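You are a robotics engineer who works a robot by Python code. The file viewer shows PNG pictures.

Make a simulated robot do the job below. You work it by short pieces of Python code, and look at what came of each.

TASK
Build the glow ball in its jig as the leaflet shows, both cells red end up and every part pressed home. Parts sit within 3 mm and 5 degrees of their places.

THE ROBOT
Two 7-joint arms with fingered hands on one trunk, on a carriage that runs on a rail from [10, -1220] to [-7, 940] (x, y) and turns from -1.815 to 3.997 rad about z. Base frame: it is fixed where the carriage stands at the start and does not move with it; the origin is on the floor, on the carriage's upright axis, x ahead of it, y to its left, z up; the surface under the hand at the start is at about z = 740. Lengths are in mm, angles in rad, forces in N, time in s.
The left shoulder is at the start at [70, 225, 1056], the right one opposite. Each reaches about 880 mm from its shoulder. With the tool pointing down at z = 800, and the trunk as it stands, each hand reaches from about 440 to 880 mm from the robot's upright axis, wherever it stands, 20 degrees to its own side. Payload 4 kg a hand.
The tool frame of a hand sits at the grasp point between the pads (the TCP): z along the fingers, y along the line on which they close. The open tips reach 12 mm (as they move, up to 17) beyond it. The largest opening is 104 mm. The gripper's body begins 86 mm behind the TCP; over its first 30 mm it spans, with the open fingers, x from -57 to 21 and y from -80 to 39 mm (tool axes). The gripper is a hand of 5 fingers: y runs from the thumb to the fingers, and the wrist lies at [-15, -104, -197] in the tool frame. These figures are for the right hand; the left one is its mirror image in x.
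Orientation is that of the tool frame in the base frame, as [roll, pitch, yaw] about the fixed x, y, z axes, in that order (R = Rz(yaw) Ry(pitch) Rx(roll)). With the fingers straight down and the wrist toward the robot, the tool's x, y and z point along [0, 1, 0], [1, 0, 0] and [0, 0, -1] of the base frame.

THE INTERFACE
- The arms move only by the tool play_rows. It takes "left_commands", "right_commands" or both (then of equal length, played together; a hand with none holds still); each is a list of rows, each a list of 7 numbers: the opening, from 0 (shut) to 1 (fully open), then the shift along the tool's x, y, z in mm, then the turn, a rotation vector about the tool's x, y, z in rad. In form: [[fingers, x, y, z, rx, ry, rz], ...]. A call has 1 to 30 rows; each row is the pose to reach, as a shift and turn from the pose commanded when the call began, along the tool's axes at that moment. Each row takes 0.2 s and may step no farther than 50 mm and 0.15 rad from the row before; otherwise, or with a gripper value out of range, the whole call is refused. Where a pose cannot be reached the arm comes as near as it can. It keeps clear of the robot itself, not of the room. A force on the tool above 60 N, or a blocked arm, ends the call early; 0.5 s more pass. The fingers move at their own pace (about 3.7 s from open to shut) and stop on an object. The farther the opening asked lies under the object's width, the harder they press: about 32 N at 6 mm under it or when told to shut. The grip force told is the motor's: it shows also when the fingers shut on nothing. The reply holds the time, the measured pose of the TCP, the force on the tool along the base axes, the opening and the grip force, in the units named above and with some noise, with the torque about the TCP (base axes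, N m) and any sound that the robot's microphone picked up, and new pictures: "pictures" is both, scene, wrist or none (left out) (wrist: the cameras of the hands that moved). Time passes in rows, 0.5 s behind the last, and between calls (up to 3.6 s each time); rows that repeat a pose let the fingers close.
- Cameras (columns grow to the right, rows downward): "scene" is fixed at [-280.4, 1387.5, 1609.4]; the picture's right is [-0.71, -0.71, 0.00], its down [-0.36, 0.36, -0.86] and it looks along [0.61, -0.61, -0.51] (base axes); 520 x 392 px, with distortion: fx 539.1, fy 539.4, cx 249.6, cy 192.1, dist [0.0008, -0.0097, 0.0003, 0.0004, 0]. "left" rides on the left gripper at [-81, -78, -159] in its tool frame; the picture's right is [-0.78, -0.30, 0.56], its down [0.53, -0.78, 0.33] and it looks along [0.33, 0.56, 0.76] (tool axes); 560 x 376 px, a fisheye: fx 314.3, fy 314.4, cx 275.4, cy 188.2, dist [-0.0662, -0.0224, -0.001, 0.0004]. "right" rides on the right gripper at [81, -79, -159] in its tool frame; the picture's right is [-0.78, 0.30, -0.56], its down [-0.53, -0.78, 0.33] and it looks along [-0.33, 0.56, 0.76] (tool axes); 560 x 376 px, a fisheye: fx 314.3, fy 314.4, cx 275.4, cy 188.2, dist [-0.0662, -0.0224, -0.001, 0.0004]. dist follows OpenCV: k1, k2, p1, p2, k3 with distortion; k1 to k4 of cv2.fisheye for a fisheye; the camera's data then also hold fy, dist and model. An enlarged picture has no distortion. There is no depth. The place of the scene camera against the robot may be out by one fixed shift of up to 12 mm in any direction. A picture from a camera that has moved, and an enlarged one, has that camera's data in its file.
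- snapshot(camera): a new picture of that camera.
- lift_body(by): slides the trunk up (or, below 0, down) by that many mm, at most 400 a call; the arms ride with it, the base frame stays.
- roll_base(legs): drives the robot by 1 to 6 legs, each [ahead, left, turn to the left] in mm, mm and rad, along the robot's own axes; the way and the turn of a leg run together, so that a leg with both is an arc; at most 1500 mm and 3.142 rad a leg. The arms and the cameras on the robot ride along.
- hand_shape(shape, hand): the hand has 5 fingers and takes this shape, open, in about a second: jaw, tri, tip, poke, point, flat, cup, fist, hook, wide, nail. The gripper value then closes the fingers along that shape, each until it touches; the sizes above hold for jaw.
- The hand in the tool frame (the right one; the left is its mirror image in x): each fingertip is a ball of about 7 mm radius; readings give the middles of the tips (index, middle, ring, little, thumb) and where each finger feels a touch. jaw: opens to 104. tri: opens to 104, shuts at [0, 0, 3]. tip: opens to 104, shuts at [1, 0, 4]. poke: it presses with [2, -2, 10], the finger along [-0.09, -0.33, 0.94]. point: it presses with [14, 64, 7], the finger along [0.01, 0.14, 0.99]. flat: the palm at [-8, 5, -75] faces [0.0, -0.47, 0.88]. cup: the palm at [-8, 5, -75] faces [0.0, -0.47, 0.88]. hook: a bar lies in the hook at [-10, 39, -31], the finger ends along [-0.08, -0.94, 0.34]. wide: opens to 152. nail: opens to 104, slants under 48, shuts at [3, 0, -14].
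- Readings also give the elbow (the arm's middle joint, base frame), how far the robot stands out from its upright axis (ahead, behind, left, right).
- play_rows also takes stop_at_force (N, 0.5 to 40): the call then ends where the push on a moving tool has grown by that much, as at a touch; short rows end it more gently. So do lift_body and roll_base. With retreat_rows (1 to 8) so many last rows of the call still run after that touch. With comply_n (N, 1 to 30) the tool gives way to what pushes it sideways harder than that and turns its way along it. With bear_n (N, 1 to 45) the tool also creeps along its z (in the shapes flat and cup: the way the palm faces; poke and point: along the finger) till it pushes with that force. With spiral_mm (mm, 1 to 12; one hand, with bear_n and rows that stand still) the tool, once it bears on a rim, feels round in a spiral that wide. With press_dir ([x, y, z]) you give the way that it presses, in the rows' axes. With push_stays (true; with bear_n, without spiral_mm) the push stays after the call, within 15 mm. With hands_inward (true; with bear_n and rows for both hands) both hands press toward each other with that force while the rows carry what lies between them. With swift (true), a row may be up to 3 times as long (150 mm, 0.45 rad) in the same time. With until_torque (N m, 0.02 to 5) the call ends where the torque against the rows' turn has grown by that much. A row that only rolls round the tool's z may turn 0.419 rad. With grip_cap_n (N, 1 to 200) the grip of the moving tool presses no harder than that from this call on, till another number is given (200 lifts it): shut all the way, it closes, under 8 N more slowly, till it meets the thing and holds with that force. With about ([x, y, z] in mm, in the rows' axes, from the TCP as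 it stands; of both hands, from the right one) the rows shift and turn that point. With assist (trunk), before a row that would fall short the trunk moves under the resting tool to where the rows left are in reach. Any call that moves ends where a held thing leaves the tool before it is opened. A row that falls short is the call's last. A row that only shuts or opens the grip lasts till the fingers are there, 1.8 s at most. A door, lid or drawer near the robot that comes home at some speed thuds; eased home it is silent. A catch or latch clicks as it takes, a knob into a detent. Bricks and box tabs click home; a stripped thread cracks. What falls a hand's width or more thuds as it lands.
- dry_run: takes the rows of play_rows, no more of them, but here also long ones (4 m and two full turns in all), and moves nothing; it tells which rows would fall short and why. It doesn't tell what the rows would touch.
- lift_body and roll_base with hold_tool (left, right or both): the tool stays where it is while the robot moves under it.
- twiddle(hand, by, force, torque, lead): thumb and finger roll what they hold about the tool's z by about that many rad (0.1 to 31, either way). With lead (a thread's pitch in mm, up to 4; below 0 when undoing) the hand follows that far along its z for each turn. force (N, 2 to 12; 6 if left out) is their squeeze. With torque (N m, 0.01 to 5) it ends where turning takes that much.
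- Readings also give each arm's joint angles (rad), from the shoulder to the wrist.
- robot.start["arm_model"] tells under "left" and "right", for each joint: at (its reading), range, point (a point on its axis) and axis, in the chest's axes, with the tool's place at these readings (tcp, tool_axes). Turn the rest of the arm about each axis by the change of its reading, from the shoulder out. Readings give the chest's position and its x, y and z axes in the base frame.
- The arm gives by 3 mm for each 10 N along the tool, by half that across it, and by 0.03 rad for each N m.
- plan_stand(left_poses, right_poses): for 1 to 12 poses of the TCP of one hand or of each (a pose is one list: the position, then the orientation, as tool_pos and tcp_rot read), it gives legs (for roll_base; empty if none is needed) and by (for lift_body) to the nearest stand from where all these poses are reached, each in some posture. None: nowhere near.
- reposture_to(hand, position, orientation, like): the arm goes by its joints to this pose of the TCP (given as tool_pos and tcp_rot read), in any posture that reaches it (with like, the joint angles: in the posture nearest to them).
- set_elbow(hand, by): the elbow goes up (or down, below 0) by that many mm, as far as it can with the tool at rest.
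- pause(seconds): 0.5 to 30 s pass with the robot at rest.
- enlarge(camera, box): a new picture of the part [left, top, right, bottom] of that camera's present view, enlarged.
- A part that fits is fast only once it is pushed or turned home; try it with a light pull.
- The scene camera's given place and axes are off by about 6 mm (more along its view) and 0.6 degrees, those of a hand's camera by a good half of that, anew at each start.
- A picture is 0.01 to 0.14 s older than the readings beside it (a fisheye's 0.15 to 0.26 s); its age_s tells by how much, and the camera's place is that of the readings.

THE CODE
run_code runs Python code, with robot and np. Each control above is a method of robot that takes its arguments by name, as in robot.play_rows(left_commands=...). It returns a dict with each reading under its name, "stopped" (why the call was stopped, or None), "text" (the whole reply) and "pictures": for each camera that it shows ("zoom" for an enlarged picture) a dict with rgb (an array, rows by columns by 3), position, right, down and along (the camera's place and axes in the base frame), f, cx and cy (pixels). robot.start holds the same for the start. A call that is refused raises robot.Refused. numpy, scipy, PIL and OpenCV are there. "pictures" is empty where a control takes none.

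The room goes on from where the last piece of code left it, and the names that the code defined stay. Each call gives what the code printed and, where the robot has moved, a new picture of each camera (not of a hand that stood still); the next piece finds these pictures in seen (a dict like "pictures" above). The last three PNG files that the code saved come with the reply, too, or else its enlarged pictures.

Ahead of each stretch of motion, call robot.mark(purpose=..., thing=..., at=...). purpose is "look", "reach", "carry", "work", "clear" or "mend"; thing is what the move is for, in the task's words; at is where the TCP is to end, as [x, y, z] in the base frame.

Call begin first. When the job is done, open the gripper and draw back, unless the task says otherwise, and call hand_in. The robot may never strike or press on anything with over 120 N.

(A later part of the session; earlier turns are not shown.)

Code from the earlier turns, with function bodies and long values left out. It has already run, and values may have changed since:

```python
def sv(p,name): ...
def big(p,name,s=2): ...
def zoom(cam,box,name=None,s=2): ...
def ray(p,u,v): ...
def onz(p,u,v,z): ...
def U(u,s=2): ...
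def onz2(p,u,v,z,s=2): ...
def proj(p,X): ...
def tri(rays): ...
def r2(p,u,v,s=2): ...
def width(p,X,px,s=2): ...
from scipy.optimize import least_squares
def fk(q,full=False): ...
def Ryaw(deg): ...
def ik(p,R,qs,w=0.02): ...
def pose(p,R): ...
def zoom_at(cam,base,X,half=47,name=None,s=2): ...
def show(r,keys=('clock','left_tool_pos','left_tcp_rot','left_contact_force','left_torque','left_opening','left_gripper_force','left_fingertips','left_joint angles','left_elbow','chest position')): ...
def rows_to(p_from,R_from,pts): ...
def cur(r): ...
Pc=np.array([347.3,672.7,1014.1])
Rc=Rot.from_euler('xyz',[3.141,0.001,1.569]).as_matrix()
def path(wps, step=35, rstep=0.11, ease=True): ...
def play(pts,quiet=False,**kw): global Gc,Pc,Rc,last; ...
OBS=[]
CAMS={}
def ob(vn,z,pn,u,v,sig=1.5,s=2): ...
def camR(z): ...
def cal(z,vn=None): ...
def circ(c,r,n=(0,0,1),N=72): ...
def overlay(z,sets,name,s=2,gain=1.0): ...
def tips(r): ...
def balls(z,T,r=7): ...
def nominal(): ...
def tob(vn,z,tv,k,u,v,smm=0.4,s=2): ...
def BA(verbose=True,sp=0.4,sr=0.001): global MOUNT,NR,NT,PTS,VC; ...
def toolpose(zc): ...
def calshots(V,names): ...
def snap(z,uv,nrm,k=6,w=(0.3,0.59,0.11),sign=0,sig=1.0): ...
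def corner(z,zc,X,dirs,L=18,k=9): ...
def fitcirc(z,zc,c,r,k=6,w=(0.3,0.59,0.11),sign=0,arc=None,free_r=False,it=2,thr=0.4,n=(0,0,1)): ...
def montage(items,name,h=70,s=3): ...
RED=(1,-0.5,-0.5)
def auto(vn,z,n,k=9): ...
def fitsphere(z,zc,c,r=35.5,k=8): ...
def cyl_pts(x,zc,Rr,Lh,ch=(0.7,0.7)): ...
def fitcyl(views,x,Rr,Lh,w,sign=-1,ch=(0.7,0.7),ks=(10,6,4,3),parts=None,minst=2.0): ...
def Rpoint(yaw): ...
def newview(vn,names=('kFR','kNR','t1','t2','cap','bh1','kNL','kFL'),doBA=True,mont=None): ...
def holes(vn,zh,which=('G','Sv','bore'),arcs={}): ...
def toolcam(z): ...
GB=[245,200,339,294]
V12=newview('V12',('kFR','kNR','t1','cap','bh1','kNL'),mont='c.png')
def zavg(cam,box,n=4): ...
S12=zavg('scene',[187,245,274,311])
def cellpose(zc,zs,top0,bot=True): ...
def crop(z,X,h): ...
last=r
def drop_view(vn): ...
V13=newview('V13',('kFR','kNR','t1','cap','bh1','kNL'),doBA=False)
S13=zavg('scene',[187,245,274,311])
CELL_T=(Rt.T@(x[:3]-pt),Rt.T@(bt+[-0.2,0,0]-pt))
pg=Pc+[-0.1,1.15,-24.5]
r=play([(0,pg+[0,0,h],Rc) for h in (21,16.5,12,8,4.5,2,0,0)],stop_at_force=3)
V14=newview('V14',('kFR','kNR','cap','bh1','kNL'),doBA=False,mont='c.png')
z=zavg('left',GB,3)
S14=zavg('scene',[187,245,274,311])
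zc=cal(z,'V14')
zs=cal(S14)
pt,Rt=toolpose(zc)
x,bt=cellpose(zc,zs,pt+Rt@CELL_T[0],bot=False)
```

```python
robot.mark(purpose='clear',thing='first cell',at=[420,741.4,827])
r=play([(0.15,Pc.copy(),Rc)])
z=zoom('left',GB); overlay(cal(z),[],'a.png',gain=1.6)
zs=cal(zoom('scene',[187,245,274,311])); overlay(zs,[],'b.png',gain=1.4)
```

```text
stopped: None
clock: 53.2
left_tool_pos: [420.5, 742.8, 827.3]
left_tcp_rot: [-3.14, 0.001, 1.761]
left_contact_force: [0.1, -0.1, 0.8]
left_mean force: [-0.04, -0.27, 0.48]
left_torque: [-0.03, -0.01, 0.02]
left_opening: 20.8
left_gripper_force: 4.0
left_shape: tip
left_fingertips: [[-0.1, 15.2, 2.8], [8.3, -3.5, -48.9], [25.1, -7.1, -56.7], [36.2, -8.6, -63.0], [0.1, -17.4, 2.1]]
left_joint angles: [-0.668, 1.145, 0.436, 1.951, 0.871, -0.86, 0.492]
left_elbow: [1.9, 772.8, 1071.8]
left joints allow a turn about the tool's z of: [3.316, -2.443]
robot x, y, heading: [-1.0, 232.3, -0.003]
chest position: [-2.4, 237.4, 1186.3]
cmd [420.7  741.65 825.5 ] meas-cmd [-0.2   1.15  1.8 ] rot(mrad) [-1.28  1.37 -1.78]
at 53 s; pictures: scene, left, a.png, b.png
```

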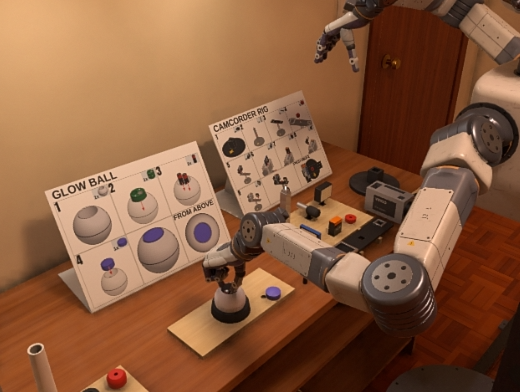

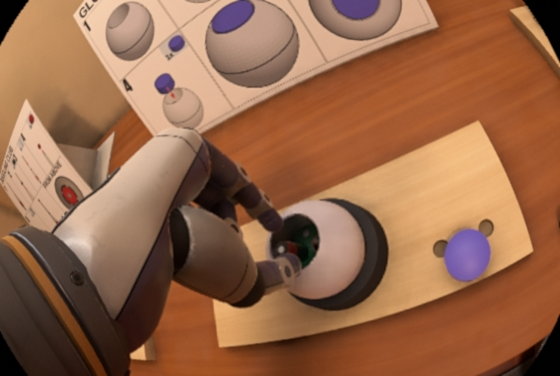

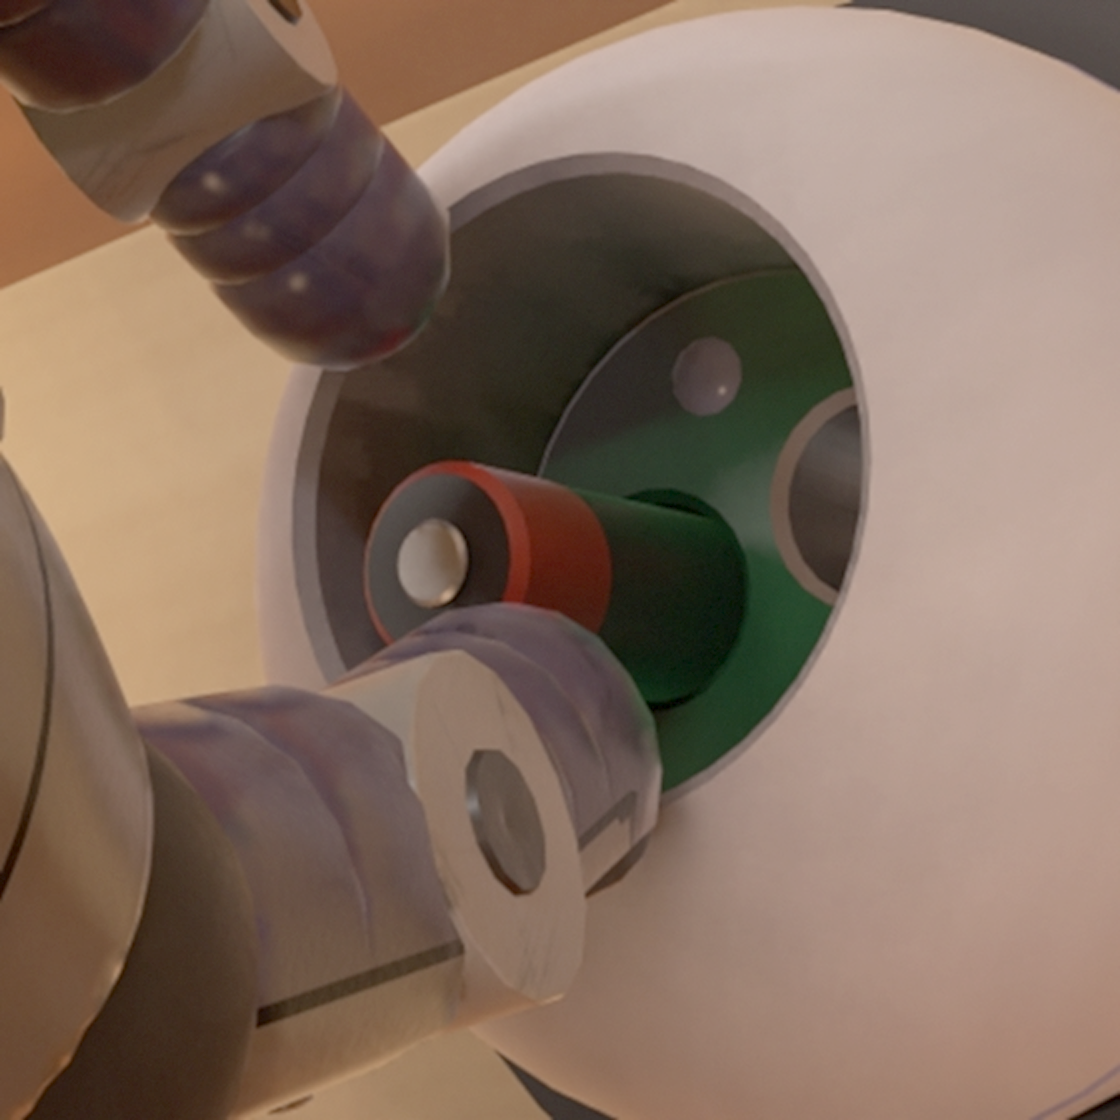

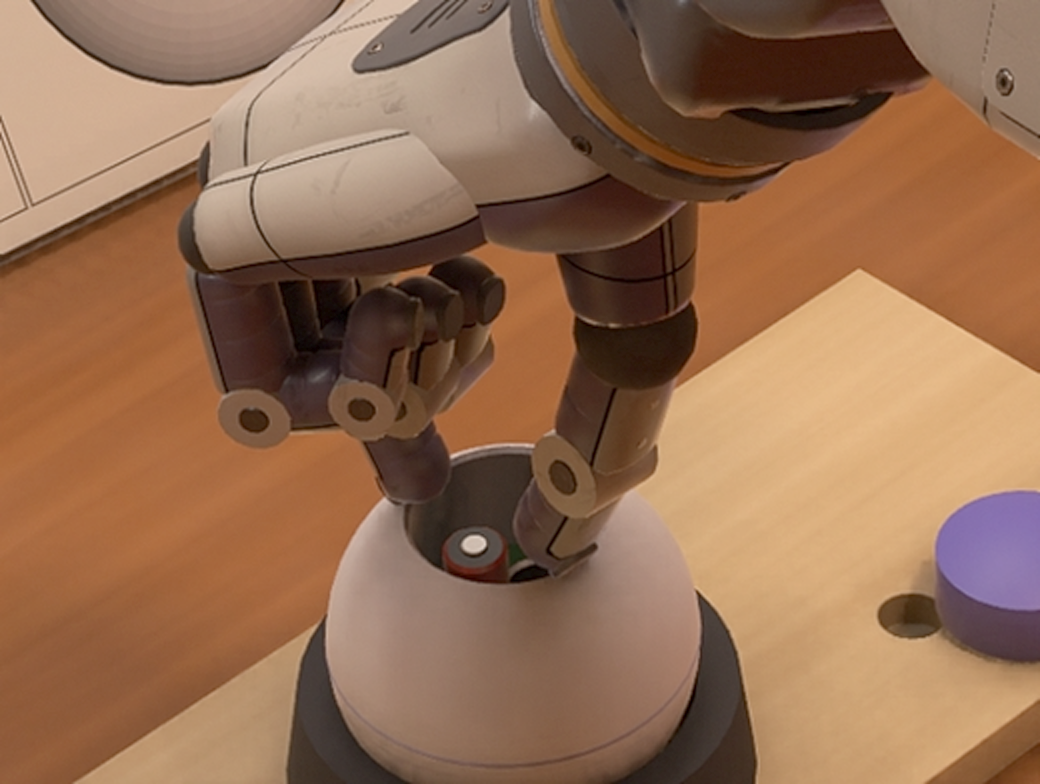

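```python
zc=cal(z); zc['position'],(zc['right'],zc['down'],zc['along'])=VC['V14'][0]-[0,0,.4],VC['V14'][1].T
print(tri([r2(zc,433,563),r2(zs,474,544)]))
r=play([(0.15,Pc+[0,-0.5,h],Rc) for h in (4,11,18,18)])
z=zoom('left',GB); zc=cal(z); overlay(zc,[circ(PTS['bore'],18.5)],'a.png',gain=1.6)
zs=cal(zoom('scene',[187,245,274,311])); overlay(zs,[circ(PTS['bore'],18.5),circ(PTS['ball2'],36)],'b.png',gain=1.4)
```

```text
(array([416.78, 744.48, 816.31]), [0.1775114030063762, 0.17751140300627521])
stopped: stopped in row 2 (left hand): the held thing left the tool; the commanded pose is now the measured one
clock: 54.0
left_tool_pos: [420.7, 741.3, 831.4]
left_tcp_rot: [-3.14, 0.001, 1.761]
left_contact_force: [0.7, -0.2, -1.1]
left_torque: [-0.04, -0.02, -0.02]
left_opening: 17.5
left_gripper_force: 0.1
left_shape: tip
left_fingertips: [[-1.0, 14.8, 4.4], [8.6, -4.0, -47.5], [25.4, -8.1, -57.3], [37.2, -7.6, -62.1], [0.0, -14.7, 2.8]]
left_joint angles: [-0.674, 1.145, 0.45, 1.957, 0.876, -0.869, 0.489]
left_elbow: [-1.7, 774.7, 1070.9]
left joints allow a turn about the tool's z of: [3.316, -2.443]
robot x, y, heading: [-1.0, 232.4, -0.003]
chest position: [-2.2, 237.6, 1186.3]
stopped in row 2 (left hand): the held thing left the tool; the commanded pose is now the measured one
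cmd [420.7 741.3 831.4] meas-cmd [0. 0. 0.] rot(mrad) [-1.28  1.37 -1.78]
at 54 s; pictures: scene, left, a.png, b.png
```

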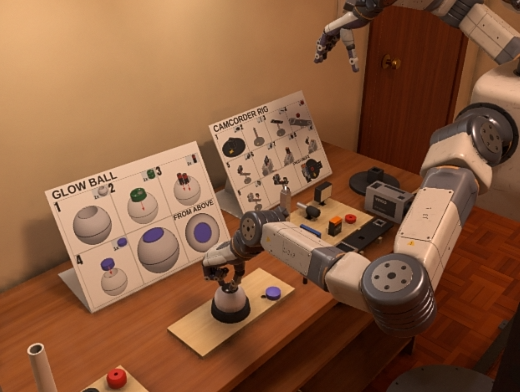

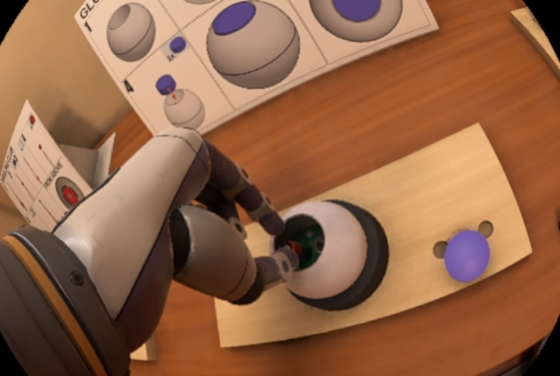

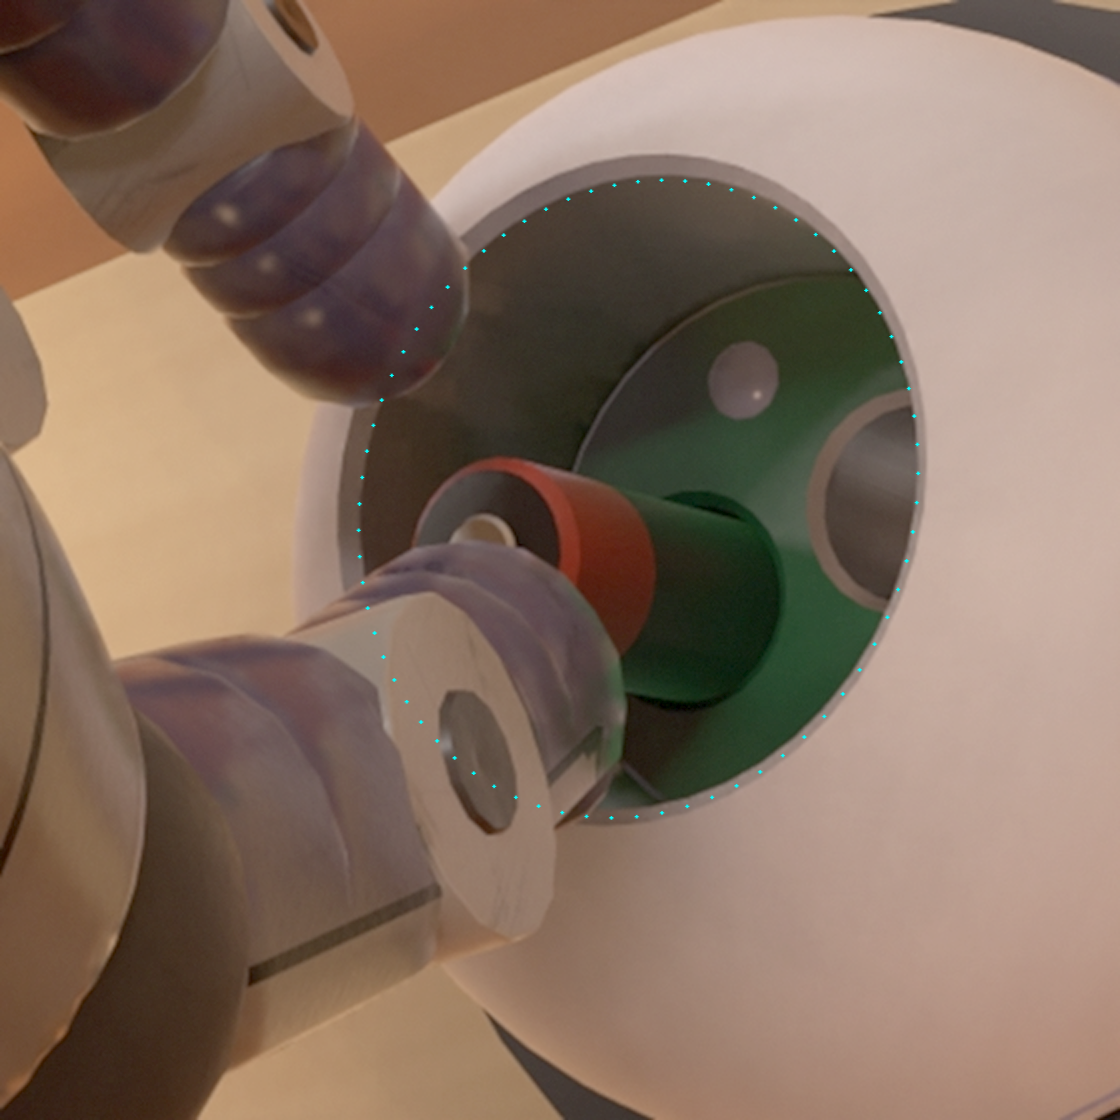

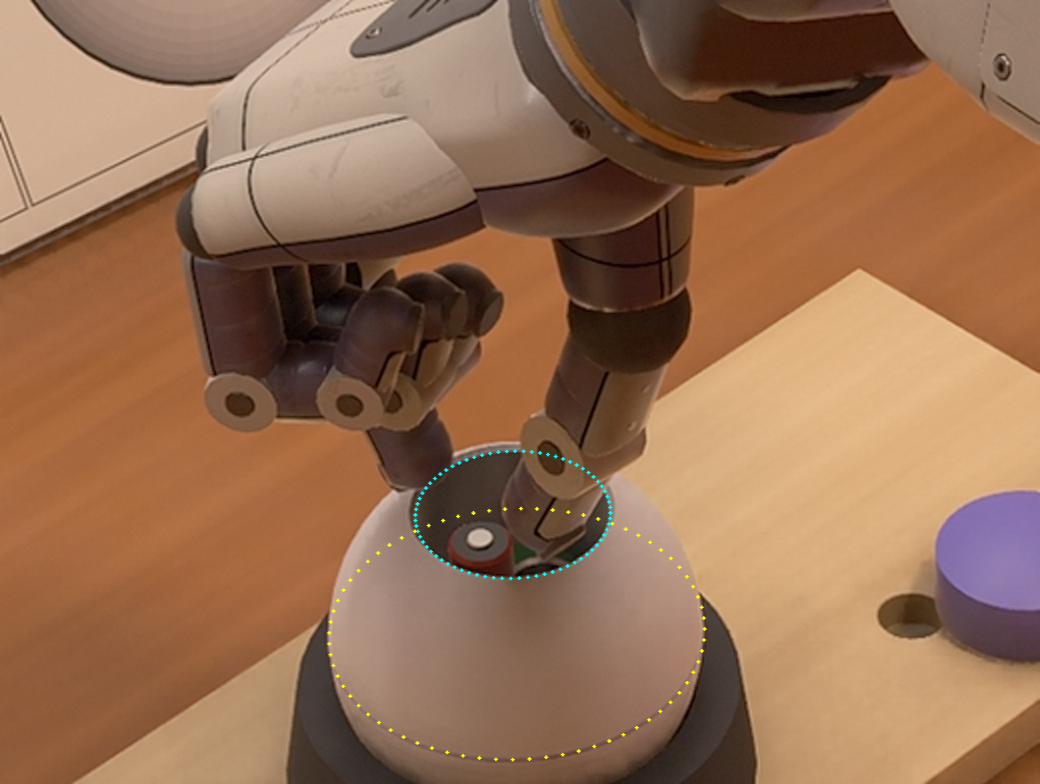

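```python
Pc=np.array([420.3,741.3,831.4]); Rc=cur(last)[1]
robot.mark(purpose='reach',thing='second cell',at=[366.3,528.4,769.6])
pts=path([(0.24,[418,735,848],Rc),(0.24,[392,635,852],Ryaw(5)),(0.24,[369,538,815],Ryaw(0)),(0.24,[366.6,528.4,787],Ryaw(-1))],step=28)
pts.append(pts[-1])
print(robot.dry_run(left_commands=rows_to(Pc,Rc,pts))['text'])
r=play(pts)
V15=newview('V15',('kFR','t1'),doBA=False,mont='c.png')
z=zavg('left',GB,2); V15['z']=[z]; zc=cal(z); pt,Rt=toolpose(zc); c0=Rt.T@(PTS['t1']-pt); print(pt,c0)
zt=toolcam(z); c,r_,q=fitcirc(z,zt,c0,5.2,12,w=RED,sign=1,free_r=True,it=4); print(c,r_,q)
T=np.array(last['left_fingertips'])[[0,4]]
overlay(zt,balls(zt,T[:1],6.8)+balls(zt,T[1:],7.8)+[circ(c+[0,0,h],6,N=36) for h in (0.9,28.5)],'a.png',gain=1.6)
S15=zoom('scene',[262,235,349,301]); zs=cal(S15); Tw=pt+T@Rt.T; overlay(zs,balls(zs,Tw[:1],6.8)+balls(zs,Tw[1:],7.8),'b.png',gain=1.5)
```

```text
every row is in reach
left fingertips at the last pose, as now bent (base frame): [[381.0, 528.0, 783.0], [363.0, 538.0, 834.0], [359.0, 554.0, 844.0], [359.0, 566.0, 849.0], [351.0, 529.0, 784.0]]
stopped: None
clock: 56.9
left_tool_pos: [366.5, 528.1, 784.6]
left_tcp_rot: [-3.141, -0.002, 1.555]
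left_contact_force: [-0.2, 1.1, -0.3]
left_torque: [0.03, -0.05, -0.02]
left_opening: 27.6
left_gripper_force: 0.0
left_shape: tip
left_fingertips: [[0.3, 20.7, 4.6], [8.6, -4.0, -47.5], [24.2, -6.7, -55.8], [36.7, -8.0, -62.5], [-0.1, -20.4, 2.7]]
left_joint angles: [-0.401, 0.962, -0.168, 2.344, 0.304, -1.087, 0.791]
left_elbow: [7.8, 737.1, 996.1]
left joints allow a turn about the tool's z of: [4.189, -1.745]
robot x, y, heading: [-1.0, 232.4, -0.003]
chest position: [-2.4, 237.7, 1186.4]
cmd [366.6 528.4 787. ] meas-cmd [-0.1 -0.3 -2.4] rot(mrad) [2.01 0.56 1.66]
[367.02 528.16 784.93] [-0.02 -2.13 15.34]
[ 0.59 -2.92 15.34] 5.2048123203371945 0.014559802517796427
at 57 s; pictures: scene, left, c.png, a.png, b.png
```

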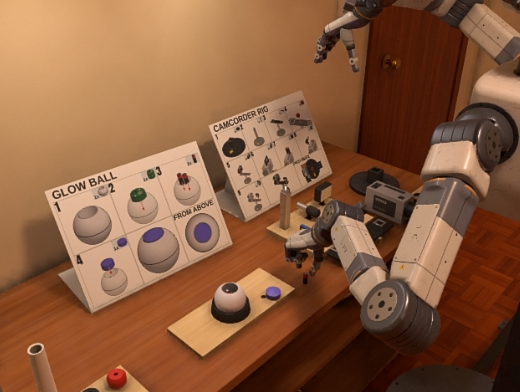

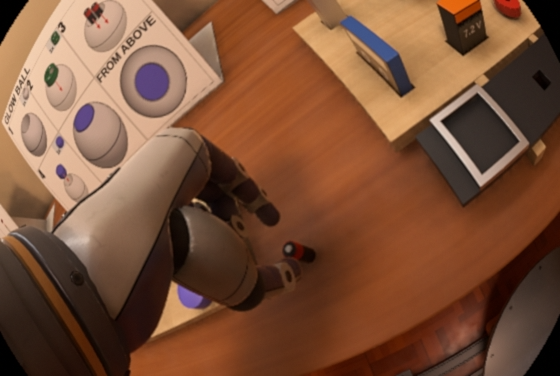

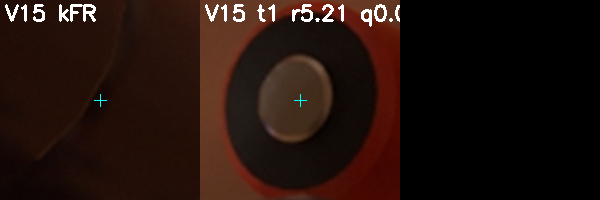

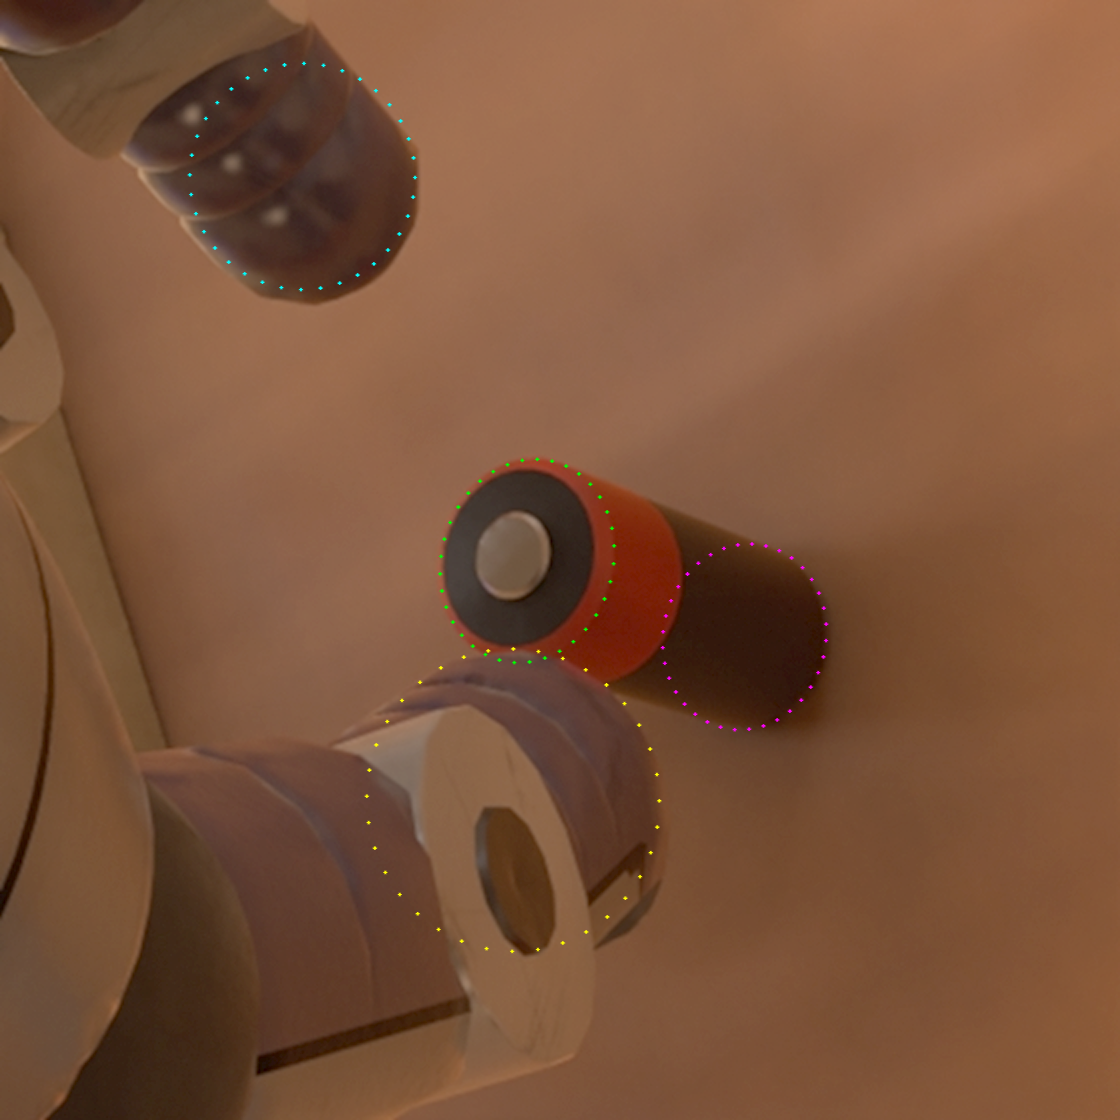

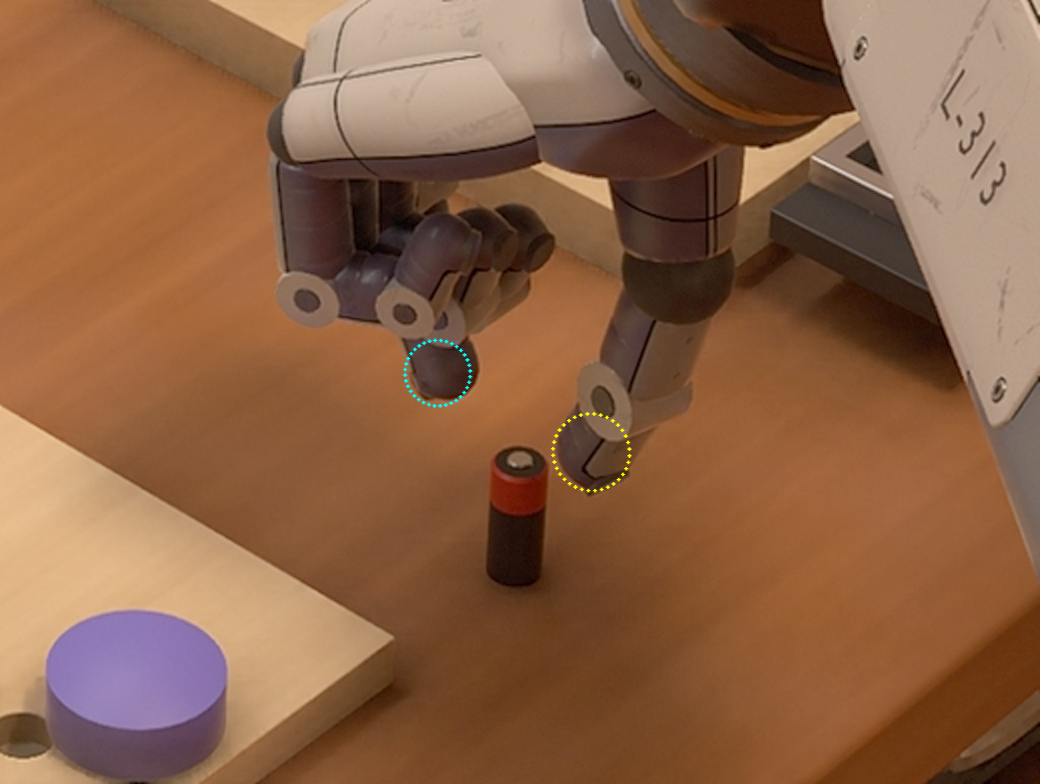

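```python
drop_view('V15')
pg=Pc+Rc@[0.8,-1.7,15.8]
r=play([(0.24,pg+[0,0,h],Rc) for h in (11,5)]+[(0.18,pg+[0,0,h],Rc) for h in (1.5,0)])
z=zoom('left',GB); zt=toolcam(z); pt,Rt=toolpose(cal(z)); zt0=(pt[2]+cur(r)[0][2])/2-PTS['t1'][2]; print(pt,zt0)
c,r_,q=fitcirc(z,zt,[0,-1,zt0],5.22,14,w=RED,sign=1,free_r=True,it=4); print(c,r_,q)
if abs(c[0])<1.3 and abs(c[1]+1)<1.2 and -1.3<zt0<0.7 and q<0.06:
    pg=Pc+Rc@[c[0]*.8,(c[1]+1)*.8,0]
    r=play([(0.18,pg,Rc),(0.0,pg,Rc)],grip_cap_n=4)
    z=zoom('left',GB); zt=toolcam(z); c,r_,q=fitcirc(z,zt,[0,-1.3,zt0],5.22,10,w=RED,sign=1,free_r=True,it=4); print(c,r_,q)
T=np.array(last['left_fingertips'])[[0,4]]
overlay(zt,balls(zt,T[:1],6.8)+balls(zt,T[1:],7.8)+[circ(c+[0,0,h],6,N=36) for h in (0.9,28.5)],'a.png',gain=1.6)
zs=cal(zoom('scene',[262,235,349,301])); overlay(zs,[circ(PTS['t1']-[0,0,h],6,N=24) for h in (0.9,28.5)],'b.png',gain=1.5)
zs=cal(zoom('scene',[187,260,274,326])); overlay(zs,[circ(PTS['bore'],18.5),circ(PTS['ball2'],36)],'c.png',gain=1.4)
```

```text
stopped: None
clock: 58.1
left_tool_pos: [365.0, 529.5, 771.0]
left_tcp_rot: [-3.141, -0.002, 1.555]
left_contact_force: [-0.5, 0.6, 0.3]
left_torque: [0.03, 0.02, 0.02]
left_opening: 20.9
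left_gripper_force: 4.5
left_shape: tip
left_fingertips: [[-0.2, 14.6, 3.8], [8.2, -4.3, -47.6], [24.9, -7.8, -56.4], [36.7, -8.0, -62.5], [-0.2, -16.2, 2.5]]
left_joint angles: [-0.419, 0.942, -0.182, 2.313, 0.274, -1.051, 0.784]
left_elbow: [3.6, 734.5, 996.5]
left joints allow a turn about the tool's z of: [4.189, -1.745]
robot x, y, heading: [-1.0, 232.4, -0.003]
chest position: [-2.3, 237.6, 1186.3]
cmd [364.91 529.23 771.2 ] meas-cmd [ 0.09  0.27 -0.2 ] rot(mrad) [2.01 0.56 1.66]
[366.37 530.11 770.33] 1.071038686611132
[-1.76 -0.51  1.07] 5.2122358139763945 0.020953290308433736
at 58 s; pictures: scene, left, a.png, b.png, c.png
```

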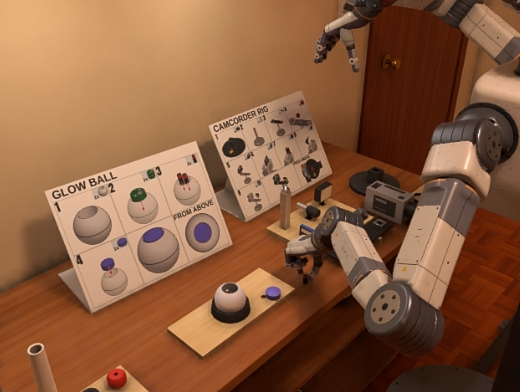

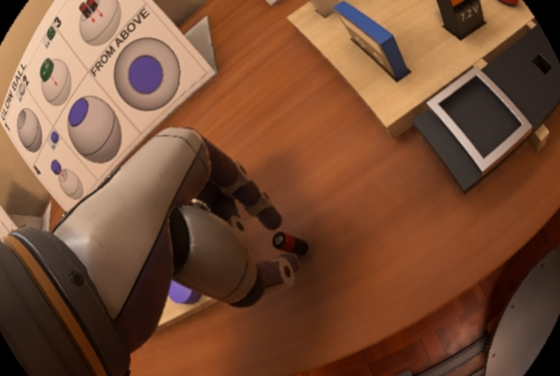

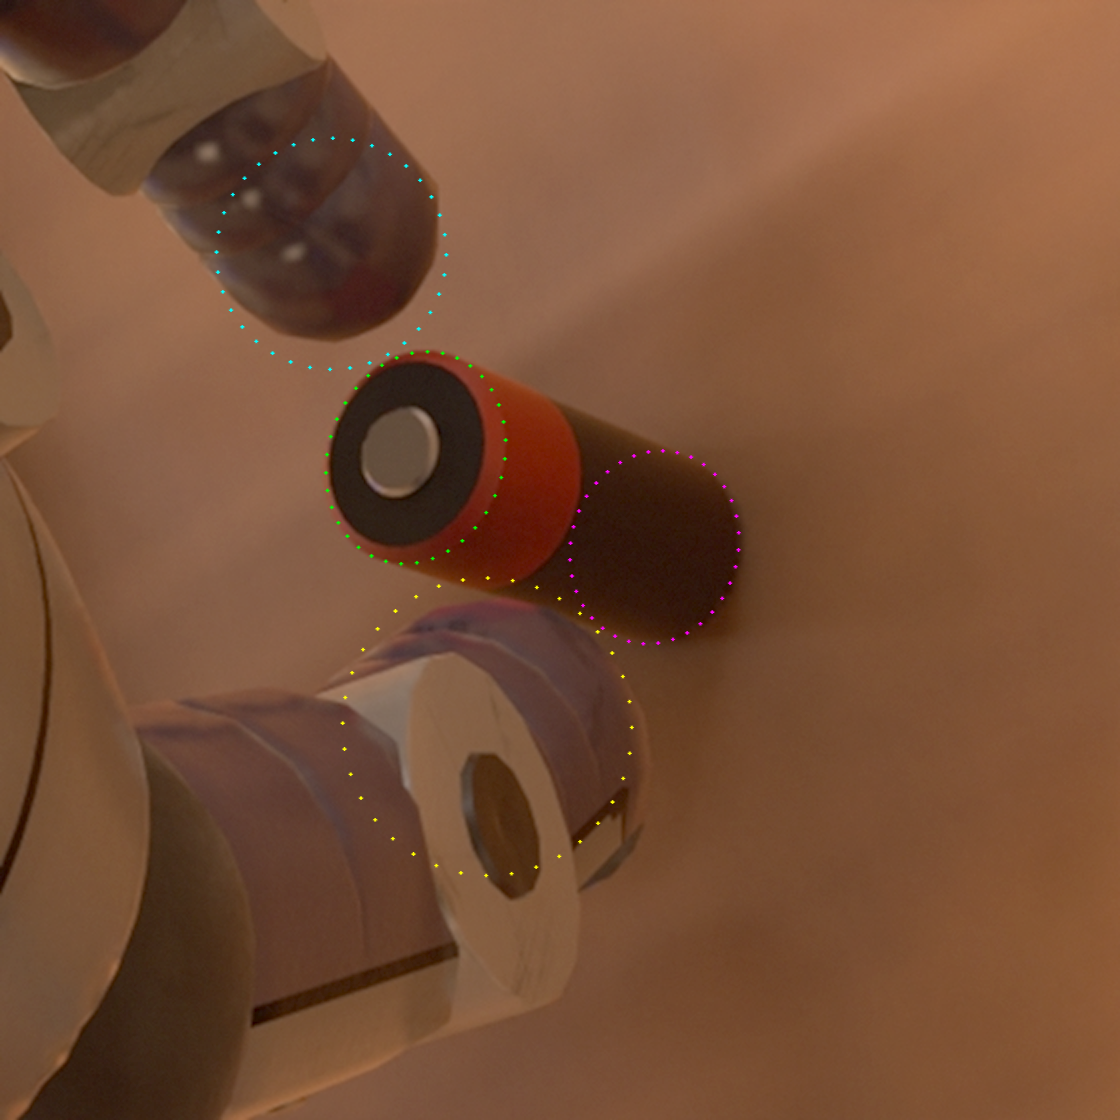

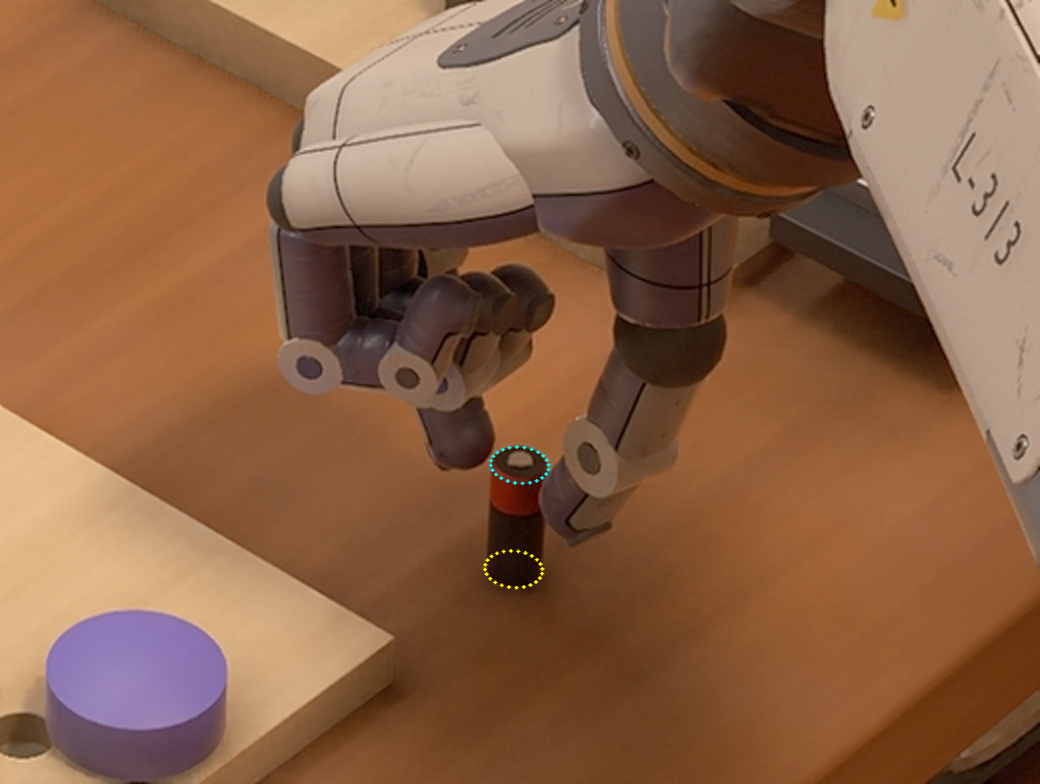

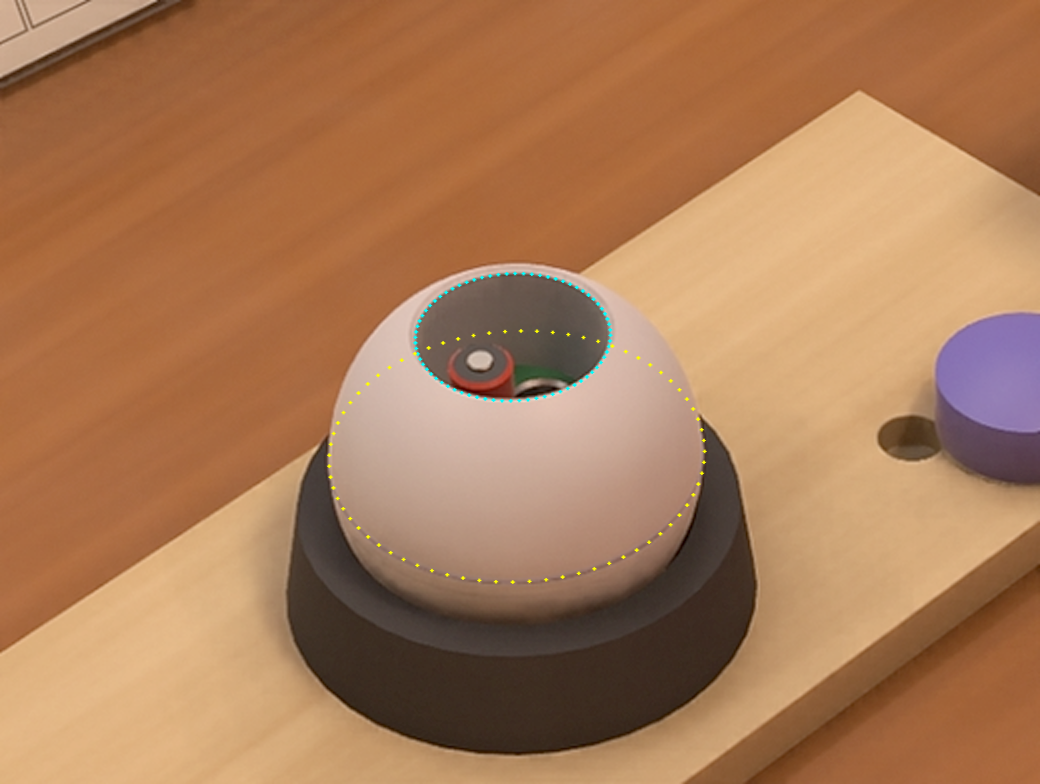

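```python
pg=Pc+Rc@[-1.5,0.4,1.2]
r=play([(0.18,pg,Rc),(0.0,pg,Rc)],grip_cap_n=4)
z=zoom('left',GB); zt=toolcam(z); print(toolpose(cal(z))[0]); c,r_,q=fitcirc(z,zt,[-0.3,-1.3,0],5.22,12,w=RED,sign=1,free_r=True,it=4); print(c,r_,q)
T=np.array(last['left_fingertips'])[[0,4]]
overlay(zt,balls(zt,T[:1],6.8)+balls(zt,T[1:],7.8)+[circ(c+[0,0,h],6,N=36) for h in (0.9,28.5)],'a.png',gain=1.6)
zs=cal(zoom('scene',[262,235,349,301])); overlay(zs,[circ(PTS['t1']-[0,0,h],6,N=24) for h in (0.9,28.5)],'b.png',gain=1.5)
```

```text
stopped: None
clock: 59.6
left_tool_pos: [366.1, 527.9, 769.9]
left_tcp_rot: [-3.141, -0.002, 1.555]
left_contact_force: [0.0, 0.6, -0.3]
left_torque: [0.02, -0.05, -0.02]
left_opening: 12.4
left_gripper_force: 3.9
left_shape: tip
left_fingertips: [[-0.7, 12.5, 4.2], [9.4, -3.7, -52.5], [25.0, -7.3, -59.8], [36.2, -7.9, -64.3], [0.0, -11.6, 2.0]]
left_touch: [[0.6, 6.0, 2.6], -, -, -, [1.3, -6.5, 3.3]]
left_joint angles: [-0.415, 0.935, -0.188, 2.309, 0.267, -1.051, 0.784]
left_elbow: [2.9, 732.2, 992.3]
left joints allow a turn about the tool's z of: [4.189, -1.745]
robot x, y, heading: [-1.0, 232.4, -0.003]
chest position: [-2.3, 237.7, 1186.3]
cmd [365.29 527.72 770.  ] meas-cmd [ 0.81  0.18 -0.1 ] rot(mrad) [2.01 0.56 1.66]
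[364.85 527.72 768.73]
[ 0.43 -0.34  0.  ] 5.773633266793822 0.21092598265061602
at 60 s; pictures: scene, left, a.png, b.png
```

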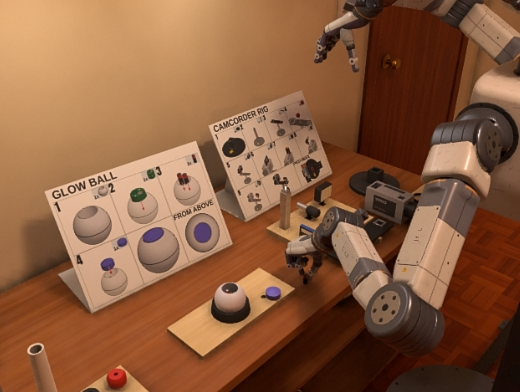

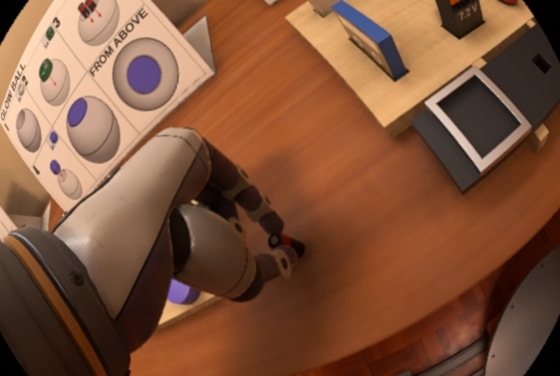

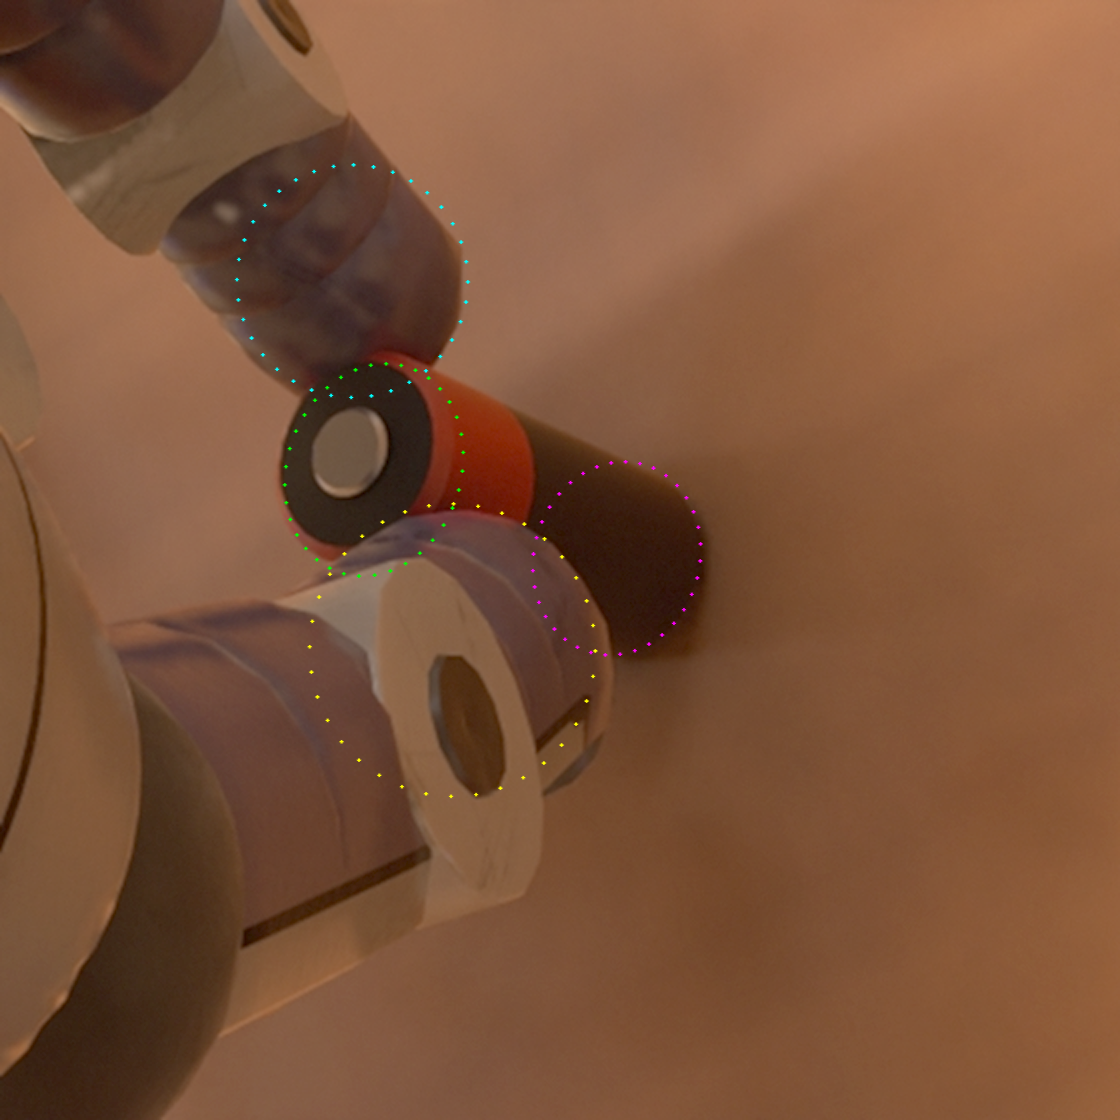

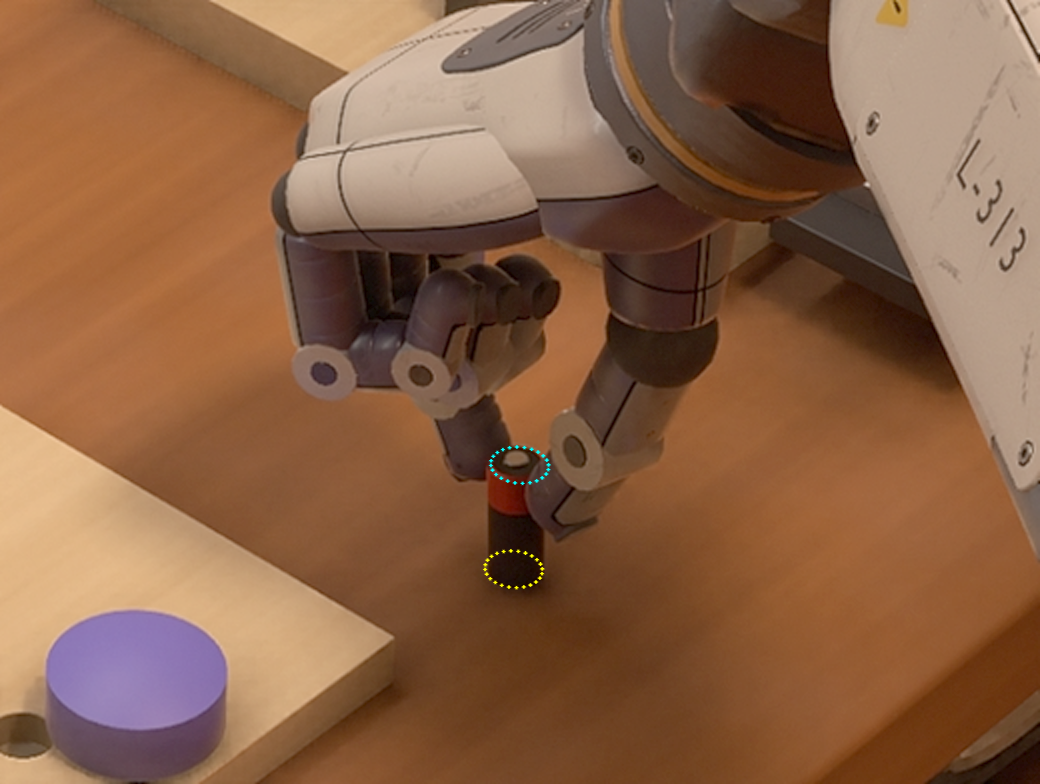

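```python
robot.mark(purpose='carry',thing='second cell into the core',at=[419.4,724,827])
p0=Pc.copy()
pts=path([(0,p0+[0,0,16],Rc),(0,[374,562,825],Rc),(0,[407,680,860],Rc),(0,[419.2,723.9,851],Rc)],step=22); pts+=[pts[-1]]
r=play(pts)
V16=newview('V16',('kFR','kNR','cap','bh1','kNL'),doBA=False,mont='c.png')
z=zavg('left',GB,3); V16['z']=[z]
holes('V16',z,('Sv','bore'),{'bore':[(130,-10)]})
BA(False,sp=0.6)
S16=zavg('scene',[187,245,274,311])
zc=cal(z,'V16'); zs=cal(S16); pt,Rt=toolpose(zc); print(pt,PTS['Sv'],PTS['bore'])
x,bt=cellpose(zc,zs,pt+Rt@[0.5,0.5,-0.2]); print('in tool',Rt.T@(x[:3]-pt),Rt.T@(bt-pt))
for z_,nm,h,s in ((zc,'a.png',280,2),(zs,'b.png',90,6)): overlay(crop(z_,(x[:3]+bt)/2,h),cyl_pts(x,z_,6.0,29.2,(0.9,0.7))+[circ(x[:3],5.2,N=36),circ(PTS['bore'],18.5),circ(PTS['Sv'],7.03,N=36)],nm,s=s,gain=1.7)
```

```text
stopped: None
clock: 62.9
left_tool_pos: [419.9, 725.5, 851.6]
left_tcp_rot: [-3.141, -0.002, 1.555]
left_contact_force: [0.7, 0.7, -0.2]
left_torque: [-0.05, 0.02, -0.04]
left_opening: 11.5
left_gripper_force: 3.8
left_shape: tip
left_fingertips: [[-0.7, 12.5, 4.2], [9.1, -3.1, -55.3], [24.8, -5.2, -62.2], [36.1, -7.2, -67.5], [-0.6, -12.7, 3.0]]
left_touch: [[-0.7, 6.3, 3.1], -, -, -, [0.8, -5.2, 3.5]]
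left_joint angles: [-0.799, 1.213, 0.569, 1.97, 1.089, -0.803, 0.246]
left_elbow: [2.8, 783.6, 1097.6]
left joints allow a turn about the tool's z of: [2.967, -2.618]
robot x, y, heading: [-1.0, 232.4, -0.003]
chest position: [-2.3, 237.6, 1186.6]
cmd [419.2 723.9 851. ] meas-cmd [0.7 1.6 0.6] rot(mrad) [2.01 0.56 1.66]
V16 Sv [420.03 724.6  793.48] 7.36 0.104
V16 bore [419.6  733.08 815.28] 18.5 0.014
[419.48 724.95 850.9 ] [419.85 724.35 793.4 ] [419.14 732.54 815.35]
top [419.86 724.88 850.6 ] [0.23269115363353954, 0.232691153633371]
tilt [2.31 1.68] bottom [418.69 724.03 821.4 ] 0.19034113368595082 [11, 18, 22, 24, 30]
in tool [-0.06  0.38  0.3 ] [-0.97 -0.72 29.5 ]
at 63 s; pictures: scene, left, c.png, a.png, b.png
```

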